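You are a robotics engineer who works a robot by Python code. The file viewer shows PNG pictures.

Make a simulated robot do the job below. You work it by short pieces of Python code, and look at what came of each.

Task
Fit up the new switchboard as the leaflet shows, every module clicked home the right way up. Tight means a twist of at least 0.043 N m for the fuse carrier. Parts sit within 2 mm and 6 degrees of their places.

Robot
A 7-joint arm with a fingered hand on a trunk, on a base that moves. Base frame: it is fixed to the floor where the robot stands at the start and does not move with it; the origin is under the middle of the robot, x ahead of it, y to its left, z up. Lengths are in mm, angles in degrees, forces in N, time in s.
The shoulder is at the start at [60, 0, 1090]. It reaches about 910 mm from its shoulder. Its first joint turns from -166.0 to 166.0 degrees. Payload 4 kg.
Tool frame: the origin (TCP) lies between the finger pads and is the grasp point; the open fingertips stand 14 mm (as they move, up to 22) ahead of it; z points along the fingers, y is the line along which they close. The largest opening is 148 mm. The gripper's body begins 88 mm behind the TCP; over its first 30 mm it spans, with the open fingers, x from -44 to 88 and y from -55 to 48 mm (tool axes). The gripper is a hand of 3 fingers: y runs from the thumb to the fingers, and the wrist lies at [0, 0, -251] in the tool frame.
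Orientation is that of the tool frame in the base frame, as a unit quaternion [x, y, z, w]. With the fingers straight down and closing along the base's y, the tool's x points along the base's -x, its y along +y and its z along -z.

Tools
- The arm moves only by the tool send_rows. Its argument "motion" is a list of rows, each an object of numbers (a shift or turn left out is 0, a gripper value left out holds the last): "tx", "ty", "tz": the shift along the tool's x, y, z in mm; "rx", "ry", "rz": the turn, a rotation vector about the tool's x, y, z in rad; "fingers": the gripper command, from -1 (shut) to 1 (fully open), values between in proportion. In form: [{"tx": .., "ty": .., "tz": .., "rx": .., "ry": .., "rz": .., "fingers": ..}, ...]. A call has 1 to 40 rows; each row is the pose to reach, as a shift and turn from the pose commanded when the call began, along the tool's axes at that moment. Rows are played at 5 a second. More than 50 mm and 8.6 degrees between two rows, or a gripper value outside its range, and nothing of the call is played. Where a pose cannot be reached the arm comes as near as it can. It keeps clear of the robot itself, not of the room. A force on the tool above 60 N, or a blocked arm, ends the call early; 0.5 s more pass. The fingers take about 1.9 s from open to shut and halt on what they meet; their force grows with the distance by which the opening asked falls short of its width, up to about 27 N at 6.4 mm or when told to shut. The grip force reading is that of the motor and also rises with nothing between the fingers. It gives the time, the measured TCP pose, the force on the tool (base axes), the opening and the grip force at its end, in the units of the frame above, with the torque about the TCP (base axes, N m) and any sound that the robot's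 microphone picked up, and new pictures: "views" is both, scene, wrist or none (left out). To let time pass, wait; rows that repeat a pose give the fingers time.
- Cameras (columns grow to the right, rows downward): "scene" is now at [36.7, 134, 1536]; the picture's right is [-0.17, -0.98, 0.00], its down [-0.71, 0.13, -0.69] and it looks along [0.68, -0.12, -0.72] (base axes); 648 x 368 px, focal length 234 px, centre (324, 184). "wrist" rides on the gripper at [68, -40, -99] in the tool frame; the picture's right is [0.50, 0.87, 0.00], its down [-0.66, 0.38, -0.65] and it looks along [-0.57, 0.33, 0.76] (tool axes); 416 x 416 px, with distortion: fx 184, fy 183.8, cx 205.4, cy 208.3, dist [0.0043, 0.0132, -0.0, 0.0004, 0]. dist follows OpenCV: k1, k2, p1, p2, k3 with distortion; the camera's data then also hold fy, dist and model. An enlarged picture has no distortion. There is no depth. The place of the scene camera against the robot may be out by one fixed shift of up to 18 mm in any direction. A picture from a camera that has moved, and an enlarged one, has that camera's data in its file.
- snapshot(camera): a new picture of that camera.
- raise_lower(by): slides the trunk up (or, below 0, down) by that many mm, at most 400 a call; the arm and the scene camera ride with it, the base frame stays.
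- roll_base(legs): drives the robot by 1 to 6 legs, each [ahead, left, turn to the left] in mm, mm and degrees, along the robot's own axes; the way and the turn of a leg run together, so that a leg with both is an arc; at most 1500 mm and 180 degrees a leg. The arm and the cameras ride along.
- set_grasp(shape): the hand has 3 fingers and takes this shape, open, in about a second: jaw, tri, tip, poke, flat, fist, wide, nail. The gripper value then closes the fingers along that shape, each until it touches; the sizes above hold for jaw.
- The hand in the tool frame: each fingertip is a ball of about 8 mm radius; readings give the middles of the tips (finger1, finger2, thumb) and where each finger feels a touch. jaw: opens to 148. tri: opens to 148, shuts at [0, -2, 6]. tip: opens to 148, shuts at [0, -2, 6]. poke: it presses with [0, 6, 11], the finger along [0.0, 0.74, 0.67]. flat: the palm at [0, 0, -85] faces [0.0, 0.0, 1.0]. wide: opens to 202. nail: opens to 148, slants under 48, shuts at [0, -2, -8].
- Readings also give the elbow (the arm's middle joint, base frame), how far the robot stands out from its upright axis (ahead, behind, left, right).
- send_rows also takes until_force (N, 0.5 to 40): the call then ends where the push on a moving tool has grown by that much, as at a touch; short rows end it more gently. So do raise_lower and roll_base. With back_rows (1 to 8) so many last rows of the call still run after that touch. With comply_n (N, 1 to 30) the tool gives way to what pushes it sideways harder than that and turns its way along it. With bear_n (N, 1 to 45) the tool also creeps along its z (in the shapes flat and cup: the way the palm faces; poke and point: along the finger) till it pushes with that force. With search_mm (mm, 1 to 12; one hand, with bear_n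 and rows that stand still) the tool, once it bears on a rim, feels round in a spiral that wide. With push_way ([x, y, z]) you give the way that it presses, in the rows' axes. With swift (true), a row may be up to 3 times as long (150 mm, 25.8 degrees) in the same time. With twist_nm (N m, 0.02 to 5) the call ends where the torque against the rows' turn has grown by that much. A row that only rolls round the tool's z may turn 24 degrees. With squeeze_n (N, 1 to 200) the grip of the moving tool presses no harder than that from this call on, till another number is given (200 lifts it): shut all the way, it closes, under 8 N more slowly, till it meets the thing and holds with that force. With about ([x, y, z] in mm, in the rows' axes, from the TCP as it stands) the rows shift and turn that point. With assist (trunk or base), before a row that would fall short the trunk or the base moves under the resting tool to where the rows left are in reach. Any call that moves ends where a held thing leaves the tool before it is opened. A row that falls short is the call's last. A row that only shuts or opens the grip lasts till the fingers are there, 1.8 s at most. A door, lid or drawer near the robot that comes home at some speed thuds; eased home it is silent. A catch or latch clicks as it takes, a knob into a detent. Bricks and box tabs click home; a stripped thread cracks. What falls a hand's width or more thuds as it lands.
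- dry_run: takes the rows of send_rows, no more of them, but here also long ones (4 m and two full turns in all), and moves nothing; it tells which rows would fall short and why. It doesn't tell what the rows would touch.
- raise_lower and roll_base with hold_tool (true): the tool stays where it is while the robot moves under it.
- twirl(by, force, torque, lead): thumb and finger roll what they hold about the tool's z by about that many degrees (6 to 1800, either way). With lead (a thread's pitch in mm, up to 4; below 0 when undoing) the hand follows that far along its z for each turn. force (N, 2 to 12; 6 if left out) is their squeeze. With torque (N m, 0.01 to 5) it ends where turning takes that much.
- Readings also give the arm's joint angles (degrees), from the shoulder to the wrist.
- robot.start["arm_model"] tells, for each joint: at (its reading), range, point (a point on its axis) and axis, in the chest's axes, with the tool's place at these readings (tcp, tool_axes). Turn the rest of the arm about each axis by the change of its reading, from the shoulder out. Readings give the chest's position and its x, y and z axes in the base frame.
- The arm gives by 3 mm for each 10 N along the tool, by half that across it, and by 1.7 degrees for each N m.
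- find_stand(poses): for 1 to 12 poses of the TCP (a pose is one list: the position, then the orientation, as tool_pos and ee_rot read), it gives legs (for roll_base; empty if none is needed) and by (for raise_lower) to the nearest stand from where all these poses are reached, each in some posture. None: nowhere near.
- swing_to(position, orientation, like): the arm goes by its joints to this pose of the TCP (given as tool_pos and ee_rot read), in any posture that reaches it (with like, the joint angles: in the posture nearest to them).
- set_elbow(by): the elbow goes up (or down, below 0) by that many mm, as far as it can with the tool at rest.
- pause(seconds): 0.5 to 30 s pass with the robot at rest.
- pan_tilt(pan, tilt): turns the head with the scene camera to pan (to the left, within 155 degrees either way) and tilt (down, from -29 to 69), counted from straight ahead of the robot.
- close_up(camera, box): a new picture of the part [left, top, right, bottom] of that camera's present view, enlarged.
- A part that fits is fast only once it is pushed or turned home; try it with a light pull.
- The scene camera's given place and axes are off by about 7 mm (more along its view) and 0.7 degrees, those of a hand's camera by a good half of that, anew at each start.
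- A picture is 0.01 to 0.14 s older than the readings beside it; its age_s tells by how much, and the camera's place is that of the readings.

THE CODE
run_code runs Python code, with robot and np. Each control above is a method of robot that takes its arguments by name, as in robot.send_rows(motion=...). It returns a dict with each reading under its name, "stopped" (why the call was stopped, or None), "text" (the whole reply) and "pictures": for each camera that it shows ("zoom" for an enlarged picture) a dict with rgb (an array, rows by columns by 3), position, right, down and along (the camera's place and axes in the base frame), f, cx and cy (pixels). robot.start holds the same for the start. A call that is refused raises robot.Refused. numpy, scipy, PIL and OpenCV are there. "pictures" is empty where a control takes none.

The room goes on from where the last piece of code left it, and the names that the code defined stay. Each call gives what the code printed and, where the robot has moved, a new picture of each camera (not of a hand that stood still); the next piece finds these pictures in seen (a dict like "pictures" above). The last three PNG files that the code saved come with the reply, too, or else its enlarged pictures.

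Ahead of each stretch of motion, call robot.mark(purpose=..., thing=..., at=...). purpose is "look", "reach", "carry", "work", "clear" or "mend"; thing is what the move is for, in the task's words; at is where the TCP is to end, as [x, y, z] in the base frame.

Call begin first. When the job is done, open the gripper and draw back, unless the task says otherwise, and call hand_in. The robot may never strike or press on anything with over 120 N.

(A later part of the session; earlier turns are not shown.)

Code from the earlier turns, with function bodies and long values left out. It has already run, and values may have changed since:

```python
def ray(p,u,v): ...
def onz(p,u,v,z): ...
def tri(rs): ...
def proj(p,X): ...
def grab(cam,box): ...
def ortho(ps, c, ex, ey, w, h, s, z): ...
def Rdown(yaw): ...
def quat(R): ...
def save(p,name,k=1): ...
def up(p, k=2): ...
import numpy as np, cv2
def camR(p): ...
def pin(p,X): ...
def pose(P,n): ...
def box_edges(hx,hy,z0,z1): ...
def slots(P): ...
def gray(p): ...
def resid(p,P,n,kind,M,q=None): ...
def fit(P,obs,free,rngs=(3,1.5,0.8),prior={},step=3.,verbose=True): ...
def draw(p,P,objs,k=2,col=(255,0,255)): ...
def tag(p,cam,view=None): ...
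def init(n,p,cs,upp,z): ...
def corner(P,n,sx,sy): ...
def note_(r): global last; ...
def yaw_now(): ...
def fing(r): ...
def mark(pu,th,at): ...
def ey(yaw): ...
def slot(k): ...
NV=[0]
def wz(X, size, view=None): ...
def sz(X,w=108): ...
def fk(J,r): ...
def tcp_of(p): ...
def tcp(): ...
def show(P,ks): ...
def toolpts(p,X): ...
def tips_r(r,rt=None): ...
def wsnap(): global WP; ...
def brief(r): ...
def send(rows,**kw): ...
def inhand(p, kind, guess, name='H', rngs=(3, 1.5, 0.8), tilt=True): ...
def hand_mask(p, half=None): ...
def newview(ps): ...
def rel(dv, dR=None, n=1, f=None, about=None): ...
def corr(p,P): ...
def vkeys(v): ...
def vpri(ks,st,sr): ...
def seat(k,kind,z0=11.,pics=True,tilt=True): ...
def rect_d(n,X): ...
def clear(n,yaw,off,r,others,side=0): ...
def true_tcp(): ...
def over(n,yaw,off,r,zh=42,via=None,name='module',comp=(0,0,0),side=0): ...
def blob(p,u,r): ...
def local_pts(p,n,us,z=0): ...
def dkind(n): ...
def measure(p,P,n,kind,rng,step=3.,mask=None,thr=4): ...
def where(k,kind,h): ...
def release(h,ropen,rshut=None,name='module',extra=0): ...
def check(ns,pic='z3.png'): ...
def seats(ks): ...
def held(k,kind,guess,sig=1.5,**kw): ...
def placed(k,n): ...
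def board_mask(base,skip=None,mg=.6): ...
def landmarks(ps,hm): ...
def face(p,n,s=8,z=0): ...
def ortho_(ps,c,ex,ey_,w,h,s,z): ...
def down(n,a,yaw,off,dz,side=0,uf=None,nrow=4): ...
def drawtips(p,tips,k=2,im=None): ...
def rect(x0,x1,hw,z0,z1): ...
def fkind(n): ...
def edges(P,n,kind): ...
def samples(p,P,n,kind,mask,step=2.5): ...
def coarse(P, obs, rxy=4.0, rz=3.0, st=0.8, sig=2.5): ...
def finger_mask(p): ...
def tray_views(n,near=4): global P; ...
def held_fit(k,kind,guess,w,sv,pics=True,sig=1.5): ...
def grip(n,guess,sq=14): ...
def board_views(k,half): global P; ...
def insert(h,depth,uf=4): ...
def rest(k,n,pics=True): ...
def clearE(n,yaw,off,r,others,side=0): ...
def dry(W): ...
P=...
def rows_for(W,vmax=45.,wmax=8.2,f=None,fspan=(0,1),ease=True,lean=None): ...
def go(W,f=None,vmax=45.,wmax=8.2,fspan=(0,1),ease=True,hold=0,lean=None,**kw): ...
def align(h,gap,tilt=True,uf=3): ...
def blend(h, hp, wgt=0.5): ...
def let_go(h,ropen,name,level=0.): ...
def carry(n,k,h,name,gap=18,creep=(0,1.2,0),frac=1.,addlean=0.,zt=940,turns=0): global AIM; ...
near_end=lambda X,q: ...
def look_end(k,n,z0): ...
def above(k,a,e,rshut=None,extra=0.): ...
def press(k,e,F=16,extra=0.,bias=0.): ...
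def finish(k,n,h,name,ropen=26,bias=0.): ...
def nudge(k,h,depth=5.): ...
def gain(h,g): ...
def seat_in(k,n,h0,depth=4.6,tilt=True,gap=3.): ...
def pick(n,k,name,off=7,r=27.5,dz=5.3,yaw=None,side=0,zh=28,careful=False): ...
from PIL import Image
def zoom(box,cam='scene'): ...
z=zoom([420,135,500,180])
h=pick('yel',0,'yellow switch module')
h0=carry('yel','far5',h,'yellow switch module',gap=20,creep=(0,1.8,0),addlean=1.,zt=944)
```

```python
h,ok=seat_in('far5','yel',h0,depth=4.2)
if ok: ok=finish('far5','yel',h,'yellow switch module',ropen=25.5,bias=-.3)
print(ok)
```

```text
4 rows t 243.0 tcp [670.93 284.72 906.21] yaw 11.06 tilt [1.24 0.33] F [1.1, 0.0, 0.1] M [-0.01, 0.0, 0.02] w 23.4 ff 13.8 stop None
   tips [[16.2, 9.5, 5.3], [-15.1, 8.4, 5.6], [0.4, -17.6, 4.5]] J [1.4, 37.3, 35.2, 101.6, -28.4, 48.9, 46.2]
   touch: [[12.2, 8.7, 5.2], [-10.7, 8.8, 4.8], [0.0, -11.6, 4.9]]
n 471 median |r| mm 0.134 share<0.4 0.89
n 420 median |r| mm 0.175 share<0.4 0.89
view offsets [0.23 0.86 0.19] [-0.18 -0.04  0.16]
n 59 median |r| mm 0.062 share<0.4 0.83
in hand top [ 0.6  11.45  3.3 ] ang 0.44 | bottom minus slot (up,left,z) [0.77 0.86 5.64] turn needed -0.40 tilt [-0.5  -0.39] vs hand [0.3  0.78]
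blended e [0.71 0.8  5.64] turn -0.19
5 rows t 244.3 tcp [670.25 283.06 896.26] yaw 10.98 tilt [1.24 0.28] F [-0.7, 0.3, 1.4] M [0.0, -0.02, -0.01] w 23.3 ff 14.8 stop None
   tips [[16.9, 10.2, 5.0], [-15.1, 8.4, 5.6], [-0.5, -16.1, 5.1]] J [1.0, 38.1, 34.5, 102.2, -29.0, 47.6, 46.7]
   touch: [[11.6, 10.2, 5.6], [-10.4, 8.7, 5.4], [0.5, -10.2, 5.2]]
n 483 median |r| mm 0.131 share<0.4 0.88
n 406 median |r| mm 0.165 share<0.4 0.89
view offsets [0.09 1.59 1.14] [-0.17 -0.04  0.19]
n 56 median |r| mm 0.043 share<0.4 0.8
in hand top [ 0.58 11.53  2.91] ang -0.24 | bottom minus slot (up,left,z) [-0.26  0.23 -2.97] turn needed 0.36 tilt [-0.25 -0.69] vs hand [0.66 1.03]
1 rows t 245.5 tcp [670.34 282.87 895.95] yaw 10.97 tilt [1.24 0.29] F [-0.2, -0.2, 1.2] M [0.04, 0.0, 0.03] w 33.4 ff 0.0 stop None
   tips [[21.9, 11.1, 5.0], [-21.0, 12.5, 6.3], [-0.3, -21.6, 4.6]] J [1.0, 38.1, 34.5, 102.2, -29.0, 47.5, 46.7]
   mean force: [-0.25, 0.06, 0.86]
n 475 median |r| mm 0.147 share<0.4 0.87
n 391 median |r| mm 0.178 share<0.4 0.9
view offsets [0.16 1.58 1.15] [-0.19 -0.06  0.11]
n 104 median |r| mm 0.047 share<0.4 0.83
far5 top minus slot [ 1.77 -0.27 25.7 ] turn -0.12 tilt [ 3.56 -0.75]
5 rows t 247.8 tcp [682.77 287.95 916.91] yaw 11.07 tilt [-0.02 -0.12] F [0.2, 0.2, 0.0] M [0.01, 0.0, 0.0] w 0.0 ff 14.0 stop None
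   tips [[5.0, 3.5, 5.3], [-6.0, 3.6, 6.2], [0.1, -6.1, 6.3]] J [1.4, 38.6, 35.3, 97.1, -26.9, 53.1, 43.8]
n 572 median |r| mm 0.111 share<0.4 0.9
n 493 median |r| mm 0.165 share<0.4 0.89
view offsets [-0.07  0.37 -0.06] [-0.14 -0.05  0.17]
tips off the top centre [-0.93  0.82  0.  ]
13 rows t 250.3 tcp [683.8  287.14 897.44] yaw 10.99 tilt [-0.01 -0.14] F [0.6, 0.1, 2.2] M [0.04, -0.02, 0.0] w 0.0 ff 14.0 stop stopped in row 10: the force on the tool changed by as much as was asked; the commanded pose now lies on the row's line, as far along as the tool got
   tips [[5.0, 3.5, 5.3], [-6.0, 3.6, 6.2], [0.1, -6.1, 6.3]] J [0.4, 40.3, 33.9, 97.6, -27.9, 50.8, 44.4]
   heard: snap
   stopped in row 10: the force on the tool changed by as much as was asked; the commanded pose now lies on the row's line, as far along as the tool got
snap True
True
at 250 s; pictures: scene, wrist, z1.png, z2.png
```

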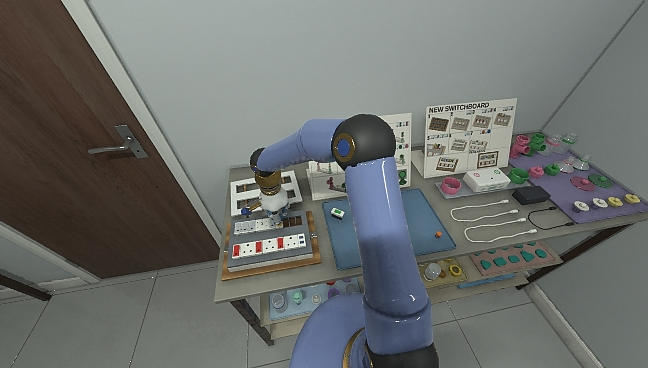

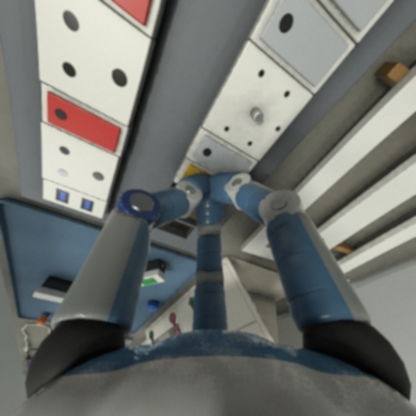

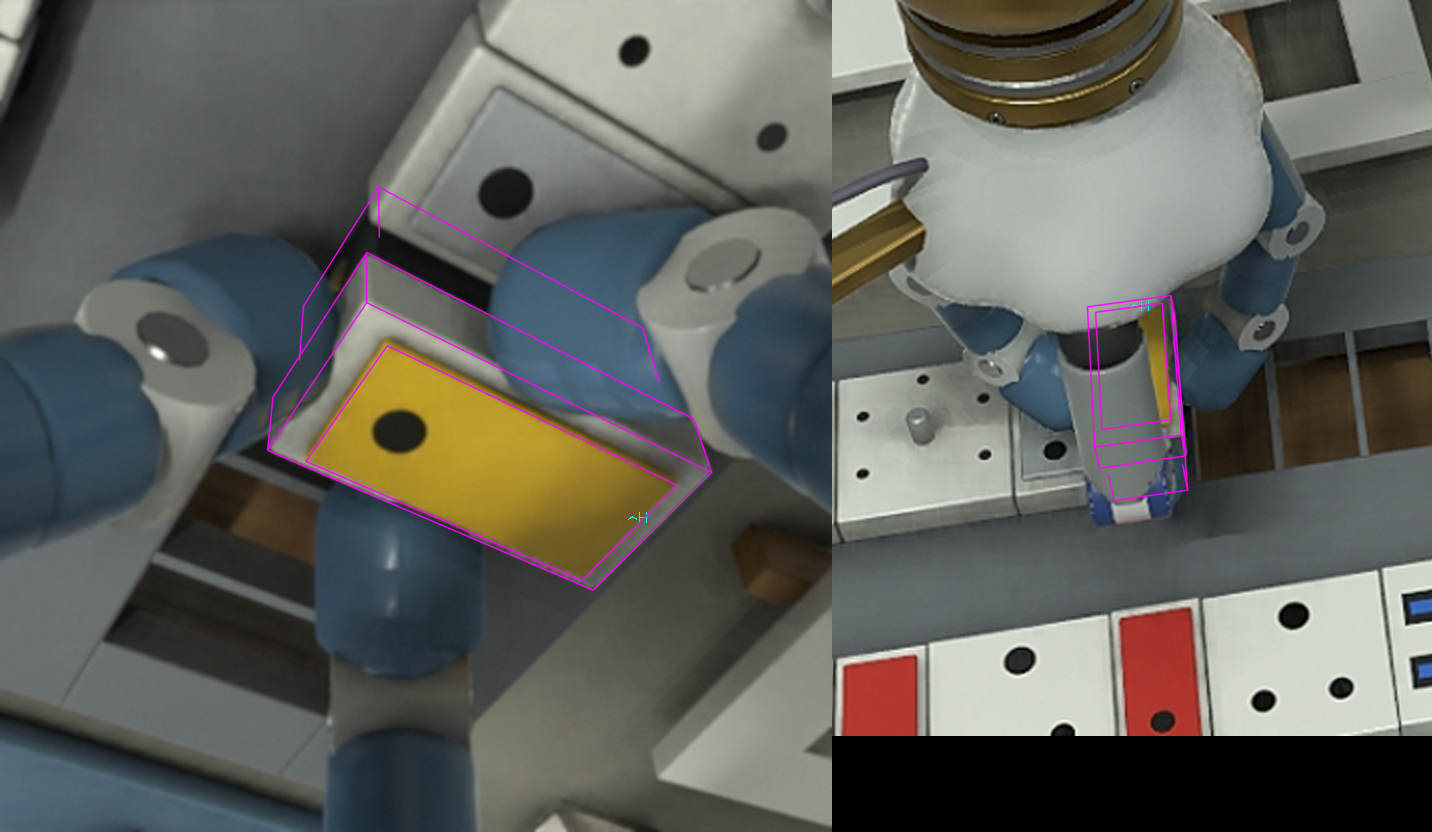

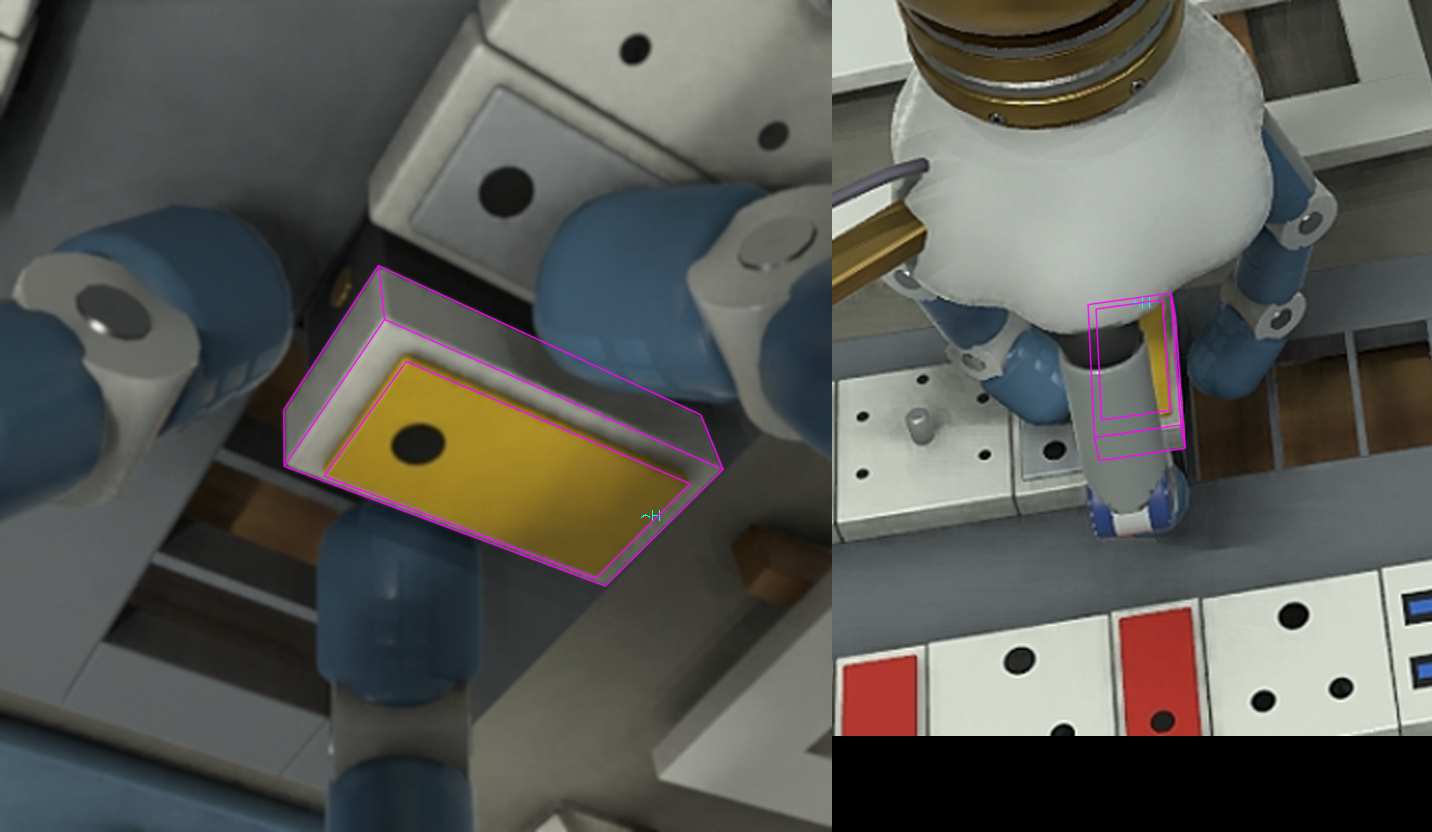

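```python
check(['grn'])
h=pick('grn',0,'green lamp module',dz=5.6)
```

```text
grn edge points on the outline 46 of 46
grn yaw 62.508454389602065 [(119.5, 'knob', 4.3), (152.1, 'blk', 4.3), (102.7, 'blk', 4.3)]
9 rows t 252.5 tcp [735.43  76.25 880.72] yaw 62.43 tilt [-0.22  0.45] F [-1.0, 0.1, -0.8] M [0.05, -0.01, -0.04] w 39.2 ff 0.1 stop None
   tips [[24.0, 13.9, 6.0], [-22.9, 12.5, 6.1], [0.0, -28.4, 5.7]] J [34.8, 41.6, 42.9, 105.0, -36.6, 48.3, -26.0]
n 63 median |r| mm 0.056 share<0.4 1.0
view offset [ 0.64 -0.04  0.57] module moved [-0.11  0.01 -0.3 ]
tcp minus aim [-3.92  0.01 -1.29]
4 rows t 253.9 tcp [738.9   75.6  861.79] yaw 62.35 tilt [ 0.22 -0.2 ] F [-0.1, -0.3, -0.8] M [0.0, -0.02, 0.0] w 39.2 ff 0.0 stop None
   tips [[24.0, 13.9, 6.0], [-22.9, 12.5, 6.1], [0.0, -28.4, 5.7]] J [33.3, 44.1, 41.3, 104.8, -39.8, 46.3, -23.4]
n 62 median |r| mm 0.046 share<0.4 1.0
view offset [0.94 0.73 0.14] module moved [-0.16 -0.13 -0.06]
module top in tool [0.06 6.74 7.33] yaw err -0.16
1 rows t 255.4 tcp [738.79  75.6  861.79] yaw 62.36 tilt [ 0.22 -0.21] F [0.0, 0.8, 0.5] M [0.01, -0.03, -0.01] w 23.9 ff 13.9 stop None
   tips [[15.9, 8.5, 5.0], [-16.4, 9.0, 5.4], [0.2, -17.1, 5.5]] J [33.3, 44.0, 41.2, 104.9, -39.8, 46.2, -23.4]
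   mean force: [-0.07, 0.03, 0.08]
   touch: [[10.8, 8.8, 5.1], [-10.5, 9.5, 5.1], [0.3, -11.3, 5.0]]
n 57 median |r| mm 0.041 share<0.4 0.95
in hand top [-0.52 10.95  5.73] ang -0.70 | bottom minus slot (up,left,z) [ 105.78 -312.28  -41.67] turn needed -50.56 tilt [0.97 0.26] vs hand [0.87 0.73]
at 255 s; pictures: scene, wrist, z3.png, z2.png, z1.png
```

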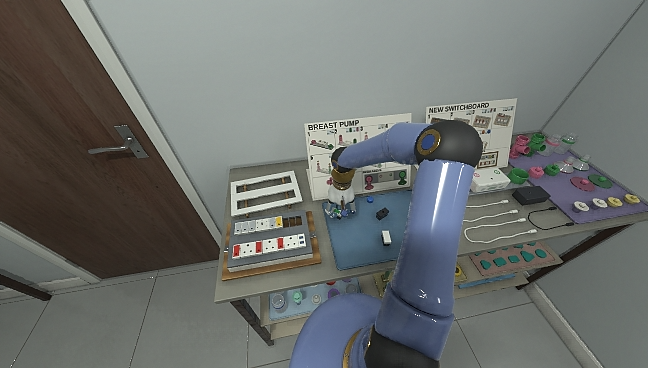

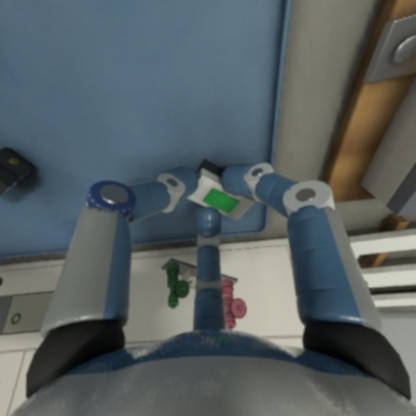

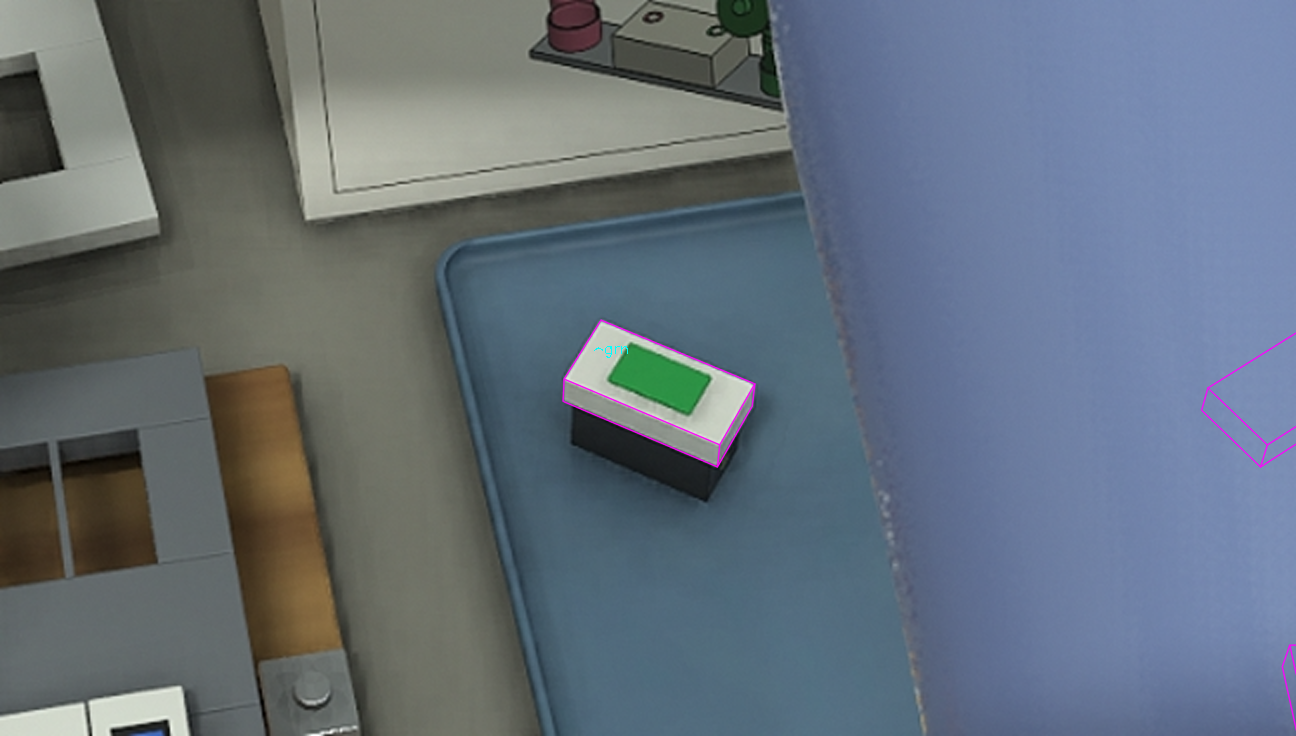

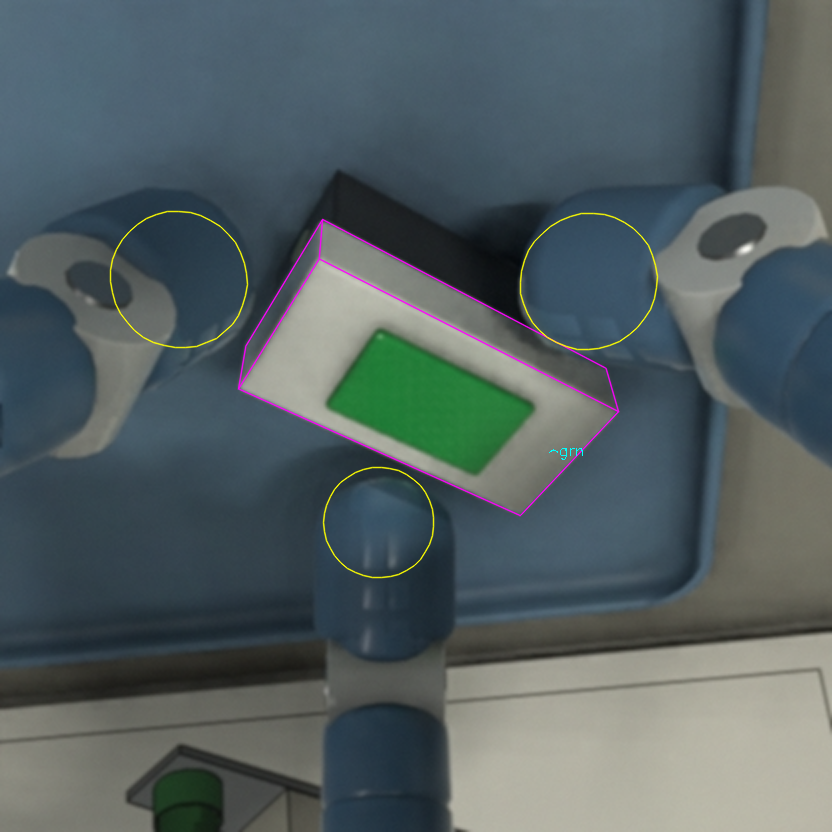

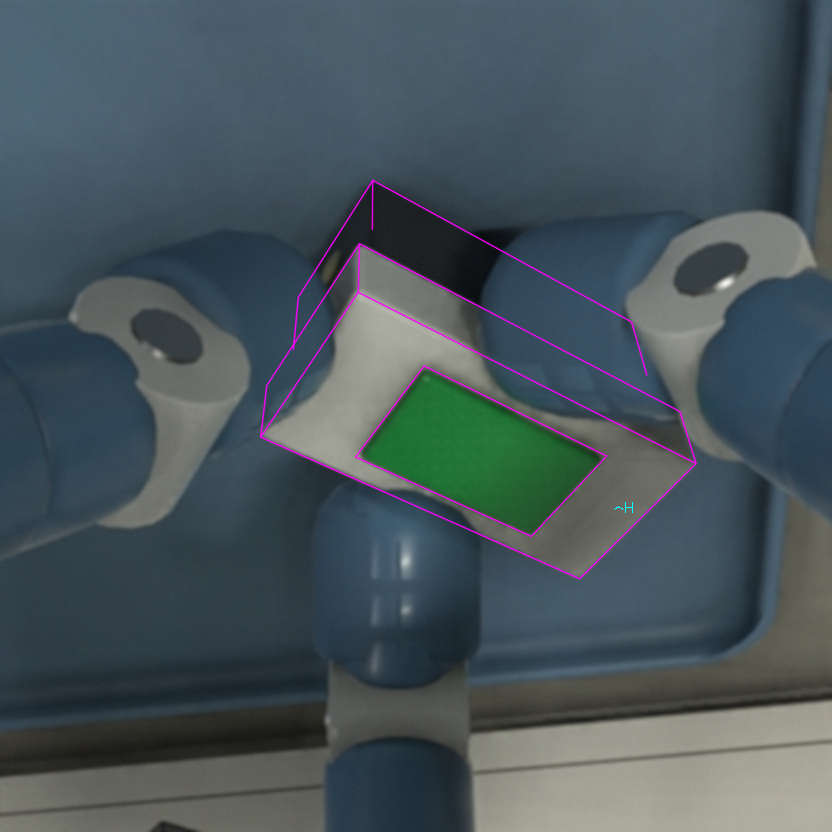

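```python
h0=carry('grn','far6',h,'green lamp module',gap=20,creep=(0,1.5,0),addlean=1.,zt=944)
```

```text
lean [-1.73 -0.44  0.  ] yaw 62.355557469427026 -> 11.800285232222926
9 rows t 257.8 tcp [673.26 264.66 923.15] yaw 11.77 tilt [1.59 0.44] F [0.3, 0.1, -0.3] M [0.01, 0.02, 0.02] w 24.0 ff 14.0 stop None
   tips [[15.9, 8.5, 5.0], [-16.2, 8.6, 4.8], [0.2, -17.1, 5.5]] J [4.2, 33.6, 35.1, 103.6, -25.7, 49.2, 41.5]
   touch: [[10.6, 9.4, 4.2], [-11.3, 9.1, 5.3], [0.1, -10.8, 5.1]]
n 550 median |r| mm 0.203 share<0.4 0.85
n 412 median |r| mm 0.174 share<0.4 0.88
view offsets [ 0.07 -0.41  0.64] [-0.21 -0.05  0.21]
n 57 median |r| mm 0.046 share<0.4 1.0
in hand top [-0.06 11.23  5.29] ang -0.13 | bottom minus slot (up,left,z) [-1.3   1.66 21.1 ] turn needed -0.54 tilt [-0.6  -0.67] vs hand [0.54 1.04]
tcp minus aim [-0.06  1.07  0.72]
at 258 s; pictures: scene, wrist, z1.png
```

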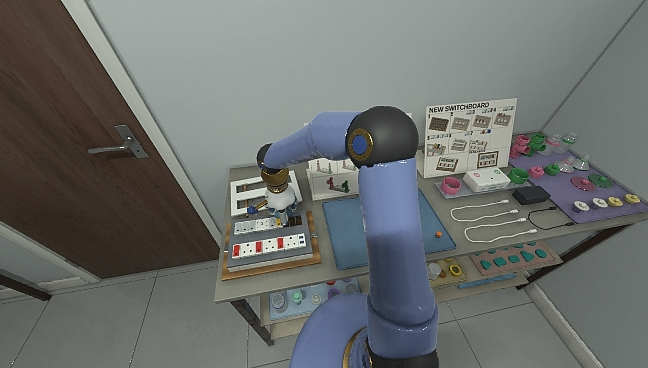

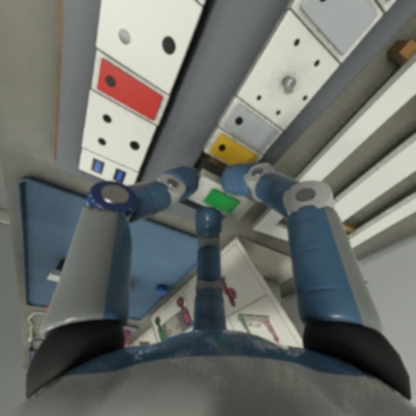

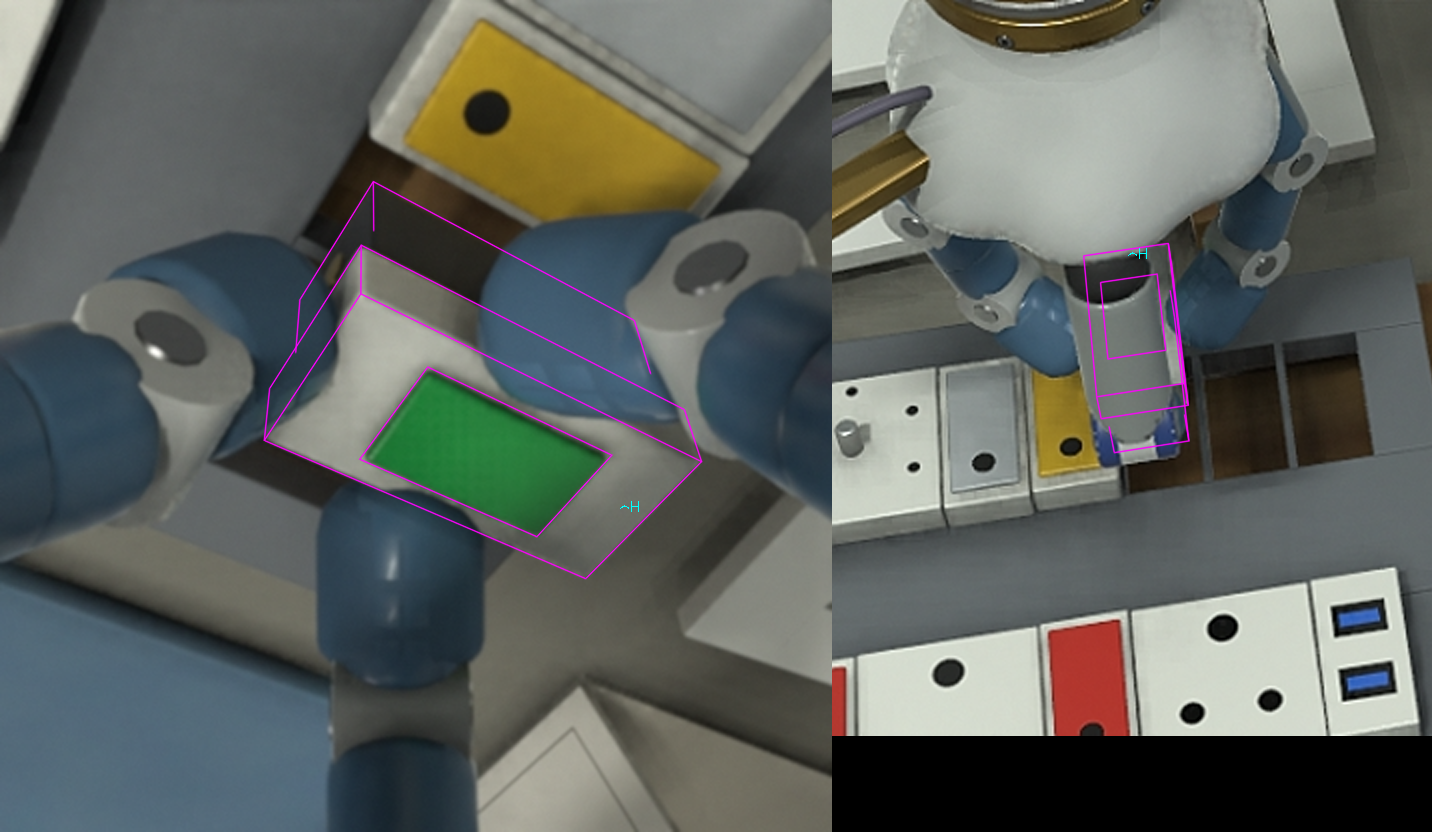

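```python
h,ok=seat_in('far6','grn',h0,depth=4.8)
if ok: ok=finish('far6','grn',h,'green lamp module',ropen=25.5,bias=-.3)
print(ok)
```

```text
4 rows t 259.1 tcp [675.39 262.47 906.11] yaw 11.43 tilt [ 1.59 -0.12] F [-0.3, 0.0, -0.6] M [-0.01, 0.03, 0.03] w 24.3 ff 14.3 stop None
   tips [[15.9, 8.5, 5.0], [-16.2, 10.3, 5.4], [0.2, -17.1, 5.5]] J [3.9, 36.0, 34.9, 103.9, -28.5, 47.8, 43.9]
   touch: [[11.3, 9.2, 4.8], [-11.0, 10.2, 5.0], [0.3, -10.7, 5.0]]
n 451 median |r| mm 0.146 share<0.4 0.79
n 379 median |r| mm 0.18 share<0.4 0.91
view offsets [-0.35  0.63 -0.29] [-0.28 -0.02  0.15]
n 45 median |r| mm 0.03 share<0.4 0.98
in hand top [-0.1  11.49  5.52] ang 0.21 | bottom minus slot (up,left,z) [ 0.37 -0.1   2.9 ] turn needed -0.53 tilt [-0.52 -0.37] vs hand [0.8  1.01]
blended e [ 0.37 -0.16  2.9 ] turn -0.36
4 rows t 260.2 tcp [674.14 260.89 898.49] yaw 11.06 tilt [ 1.6  -0.09] F [-1.0, 1.4, 2.6] M [0.05, -0.03, 0.01] w 24.4 ff 14.2 stop None
   tips [[15.7, 9.9, 5.2], [-16.2, 10.3, 5.4], [-0.2, -15.9, 5.0]] J [3.6, 36.5, 34.2, 104.4, -28.8, 46.6, 44.6]
   touch: [[11.2, 10.4, 5.3], [-11.1, 10.1, 4.7], [0.2, -11.3, 4.5]]
n 448 median |r| mm 0.143 share<0.4 0.73
n 359 median |r| mm 0.178 share<0.4 0.9
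view offsets [0.43 1.83 0.64] [-0.21  0.01  0.23]
n 45 median |r| mm 0.021 share<0.4 1.0
in hand top [-0.25 11.79  5.4 ] ang -0.11 | bottom minus slot (up,left,z) [ 0.35 -0.11 -3.66] turn needed 0.15 tilt [-0.93 -1.36] vs hand [1.77 0.63]
1 rows t 261.7 tcp [675.66 261.04 898.5 ] yaw 10.93 tilt [ 1.64 -0.17] F [-0.1, 0.4, -0.1] M [0.03, -0.02, 0.0] w 34.7 ff 0.1 stop None
   tips [[21.7, 11.7, 5.2], [-21.0, 11.6, 5.1], [0.0, -25.4, 6.2]] J [3.5, 36.6, 34.1, 104.4, -28.9, 46.6, 44.7]
   mean force: [-0.3, 0.39, 0.8]
n 470 median |r| mm 0.18 share<0.4 0.78
n 353 median |r| mm 0.178 share<0.4 0.9
view offsets [-1.01  0.84 -0.54] [-0.24 -0.05  0.18]
n 83 median |r| mm 0.036 share<0.4 1.0
far6 top minus slot [ 0.78 -0.97 25.43] turn -0.08 tilt [ 1.45 -2.29]
5 rows t 263.9 tcp [688.05 264.42 914.3 ] yaw 10.97 tilt [0.32 0.09] F [-0.5, 0.0, 0.1] M [-0.03, -0.02, -0.01] w 0.0 ff 13.7 stop None
   tips [[4.8, 3.9, 5.7], [-6.1, 4.0, 6.5], [-0.2, -4.5, 6.9]] J [4.4, 37.2, 35.2, 99.9, -26.7, 51.1, 41.5]
n 539 median |r| mm 0.147 share<0.4 0.81
n 453 median |r| mm 0.185 share<0.4 0.87
view offsets [-1.    1.11  0.22] [-0.21 -0.03  0.22]
tips off the top centre [-0.06  0.82  0.  ]
13 rows t 266.4 tcp [687.45 264.33 897.98] yaw 11.01 tilt [0.3  0.19] F [0.1, -0.3, 2.1] M [0.04, 0.02, 0.02] w 0.0 ff 13.8 stop stopped in row 10: the force on the tool changed by as much as was asked; the commanded pose now lies on the row's line, as far along as the tool got
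   tips [[4.8, 3.9, 5.7], [-6.1, 4.0, 6.5], [-0.2, -4.5, 6.9]] J [3.5, 38.6, 33.9, 100.6, -27.5, 48.9, 42.2]
   heard: snap
   stopped in row 10: the force on the tool changed by as much as was asked; the commanded pose now lies on the row's line, as far along as the tool got
snap True
True
at 266 s; pictures: scene, wrist, z1.png, z2.png
```

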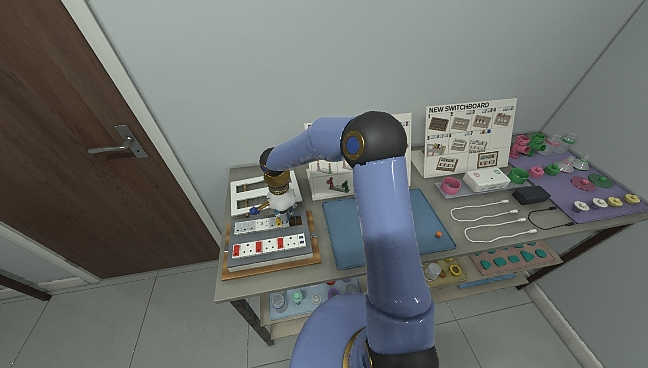

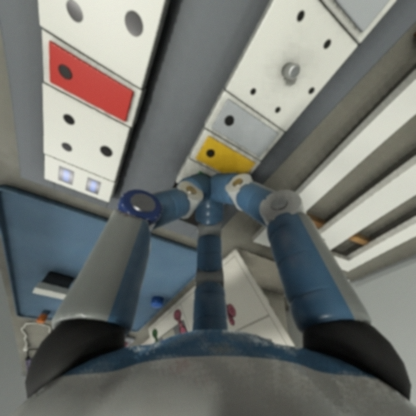

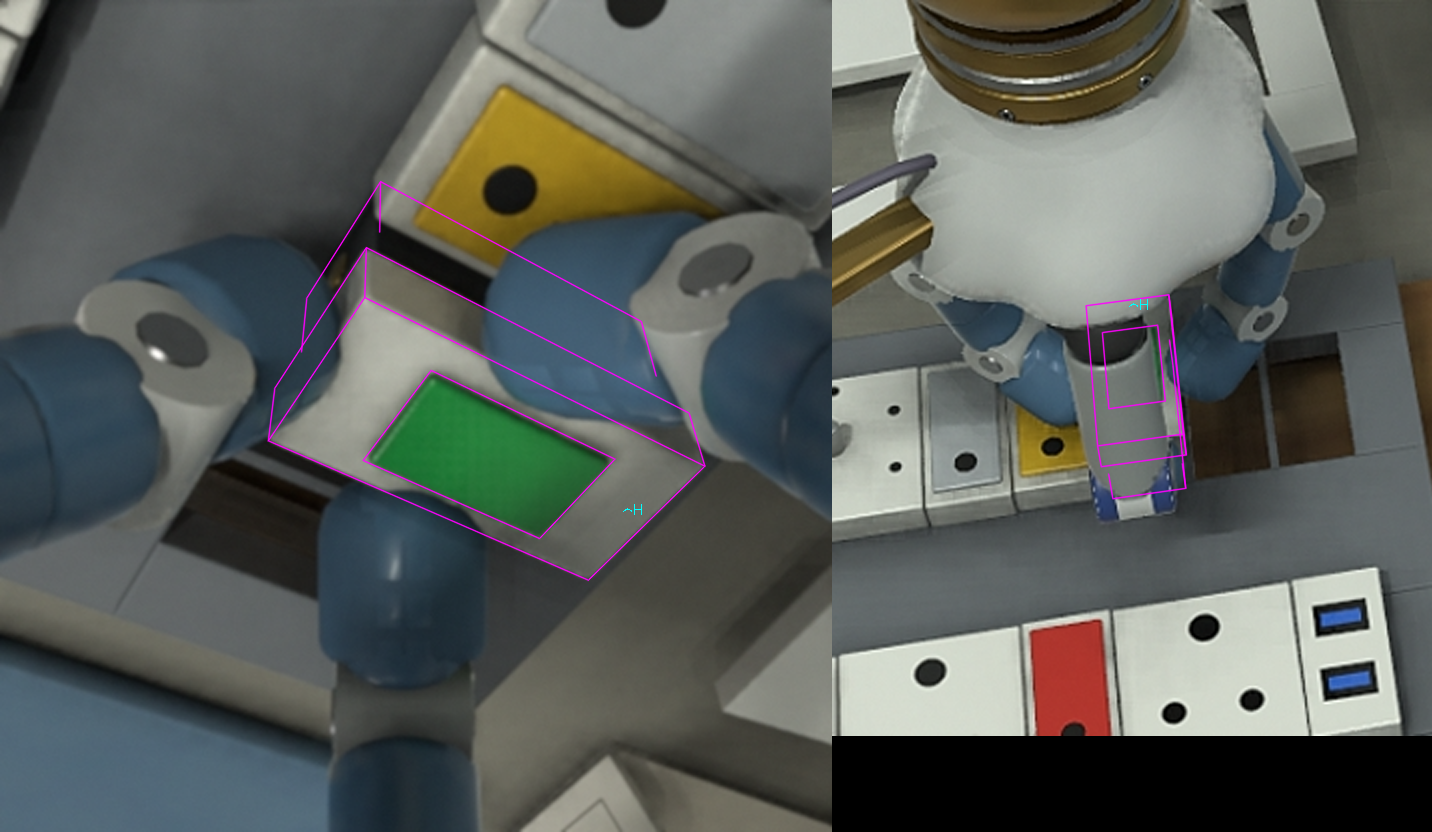

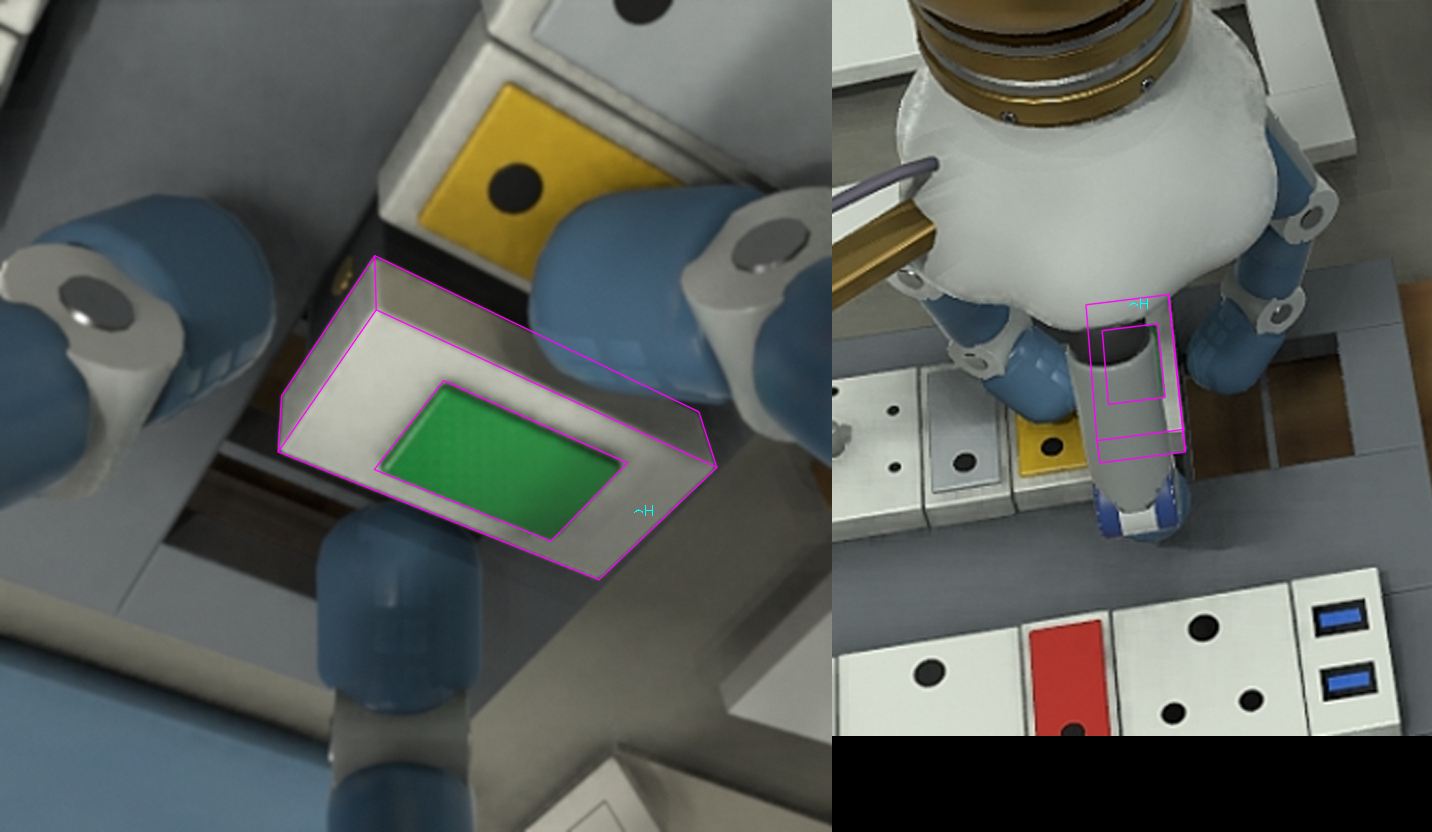

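```python
h=pick('blk',0,'black fuse holder module',dz=5.5)
```

```text
blk yaw -55.09776771545581 [(55.8, 'wht', 4.3), (39.6, 'knob', 4.3), (52.1, 'wht', 4.3)]
11 rows t 269.2 tcp [736.66 -76.23 882.32] yaw -55.22 tilt [-0.29  0.36] F [0.0, -0.2, 0.7] M [0.02, 0.0, -0.02] w 38.3 ff 0.0 stop None
   tips [[24.0, 13.6, 6.3], [-24.3, 13.9, 6.2], [0.2, -28.1, 6.1]] J [33.8, 35.5, 15.9, 103.3, -13.0, 43.4, 54.4]
n 54 median |r| mm 0.07 share<0.4 0.94
view offset [ 1.75  1.54 -1.05] module moved [-0.31 -0.02 -0.11]
tcp minus aim [-3.59  4.27 -1.31]
4 rows t 270.6 tcp [743.06 -81.58 860.19] yaw -55.26 tilt [ 0.09 -0.2 ] F [1.0, -0.1, 0.0] M [0.02, 0.0, 0.01] w 38.3 ff 0.0 stop None
   tips [[24.0, 13.6, 6.3], [-24.3, 13.9, 6.2], [0.2, -28.1, 6.1]] J [33.1, 38.2, 14.6, 102.8, -14.2, 40.6, 54.8]
n 52 median |r| mm 0.056 share<0.4 0.94
view offset [-0.19  0.86  0.22] module moved [-0.13 -0.12 -0.04]
module top in tool [-0.14  4.9   5.85] yaw err -0.16
1 rows t 271.7 tcp [743.05 -81.58 860.1 ] yaw -55.26 tilt [ 0.09 -0.2 ] F [0.4, -0.2, -0.7] M [0.0, -0.03, -0.01] w 24.8 ff 13.7 stop None
   tips [[17.2, 9.3, 4.9], [-16.2, 9.5, 6.1], [-0.5, -18.9, 4.6]] J [33.0, 38.2, 14.6, 102.8, -14.2, 40.6, 54.8]
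   mean force: [0.0, 0.08, 0.32]
   touch: [[11.8, 8.8, 5.0], [-11.4, 8.6, 4.8], [-0.2, -13.5, 4.8]]
n 51 median |r| mm 0.049 share<0.4 0.96
in hand top [-0.05  9.45  4.1 ] ang -0.05 | bottom minus slot (up,left,z) [  77.18 -483.53  -41.68] turn needed 66.41 tilt [-1.05 -1.09] vs hand [1.44 0.79]
at 272 s; pictures: scene, wrist, z2.png, z1.png
```

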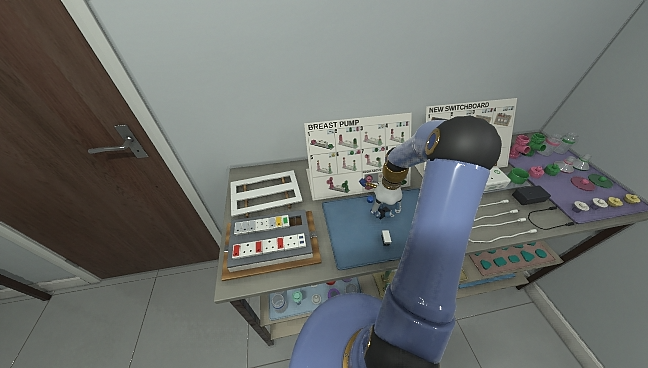

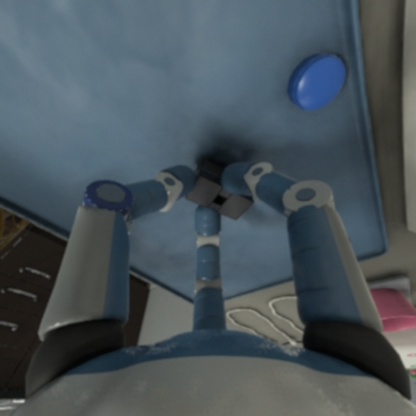

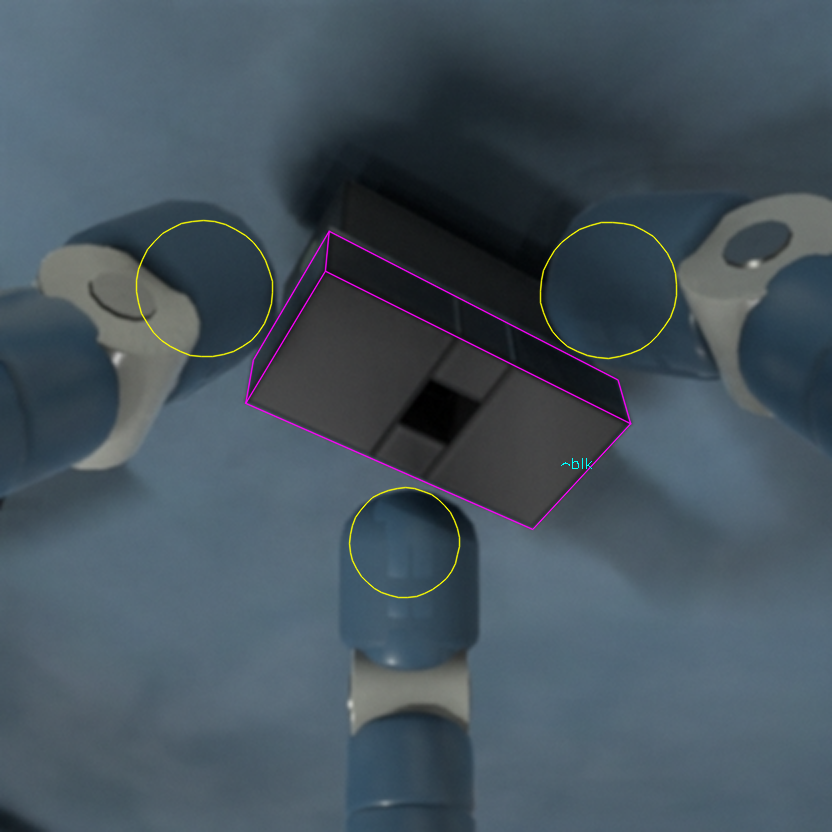

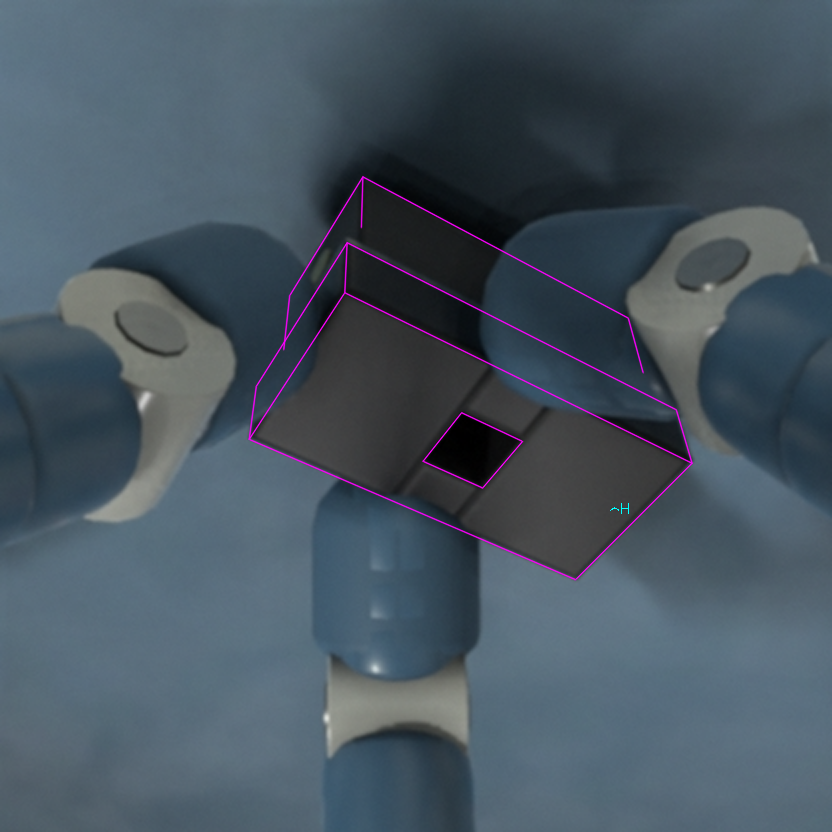

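```python
KN1=wz(np.array([824.6,-51.5,833.]),70);KN1['tcp']=tcp();KN1off=h['a']-tcp()[0];KN1view='n%d'%NV[0];print(KN1off,KN1view,{k:v for k,v in P.items() if k.startswith(KN1view+'.')})
save(KN1,'z3.png',2)
h0=carry('blk','far7',h,'black fuse holder module',gap=20,creep=(0,1.5,0),addlean=1.,zt=944)
```

```text
[0. 0. 0.] n209 {'n209.t0': 0.0, 'n209.t1': 0.0, 'n209.t2': 0.0}
lean [-1.79 -0.72  0.  ] yaw -55.26347511949764 -> 11.150672554723279
11 rows t 274.5 tcp [677.17 241.47 923.25] yaw 11.32 tilt [ 2.   -0.35] F [-0.1, 0.1, -0.9] M [-0.02, -0.01, 0.01] w 24.3 ff 13.7 stop None
   tips [[15.5, 8.6, 5.3], [-15.7, 8.6, 4.6], [-0.2, -16.6, 3.9]] J [6.5, 32.2, 34.6, 105.8, -25.8, 48.3, 39.9]
   touch: [[10.7, 9.1, 5.1], [-10.9, 9.3, 4.8], [-0.5, -12.5, 4.8]]
n 450 median |r| mm 0.187 share<0.4 0.87
n 365 median |r| mm 0.179 share<0.4 0.9
view offsets [-0.46 -0.38 -0.  ] [-0.17 -0.01  0.18]
n 47 median |r| mm 0.081 share<0.4 0.96
in hand top [ 0.81 10.3   3.58] ang -0.13 | bottom minus slot (up,left,z) [-3.54  0.6  22.28] turn needed -0.09 tilt [-0.35  1.17] vs hand [-0.44  1.55]
tcp minus aim [-2.62  0.16  1.78]
at 275 s; pictures: scene, wrist, z3.png, z1.png
```

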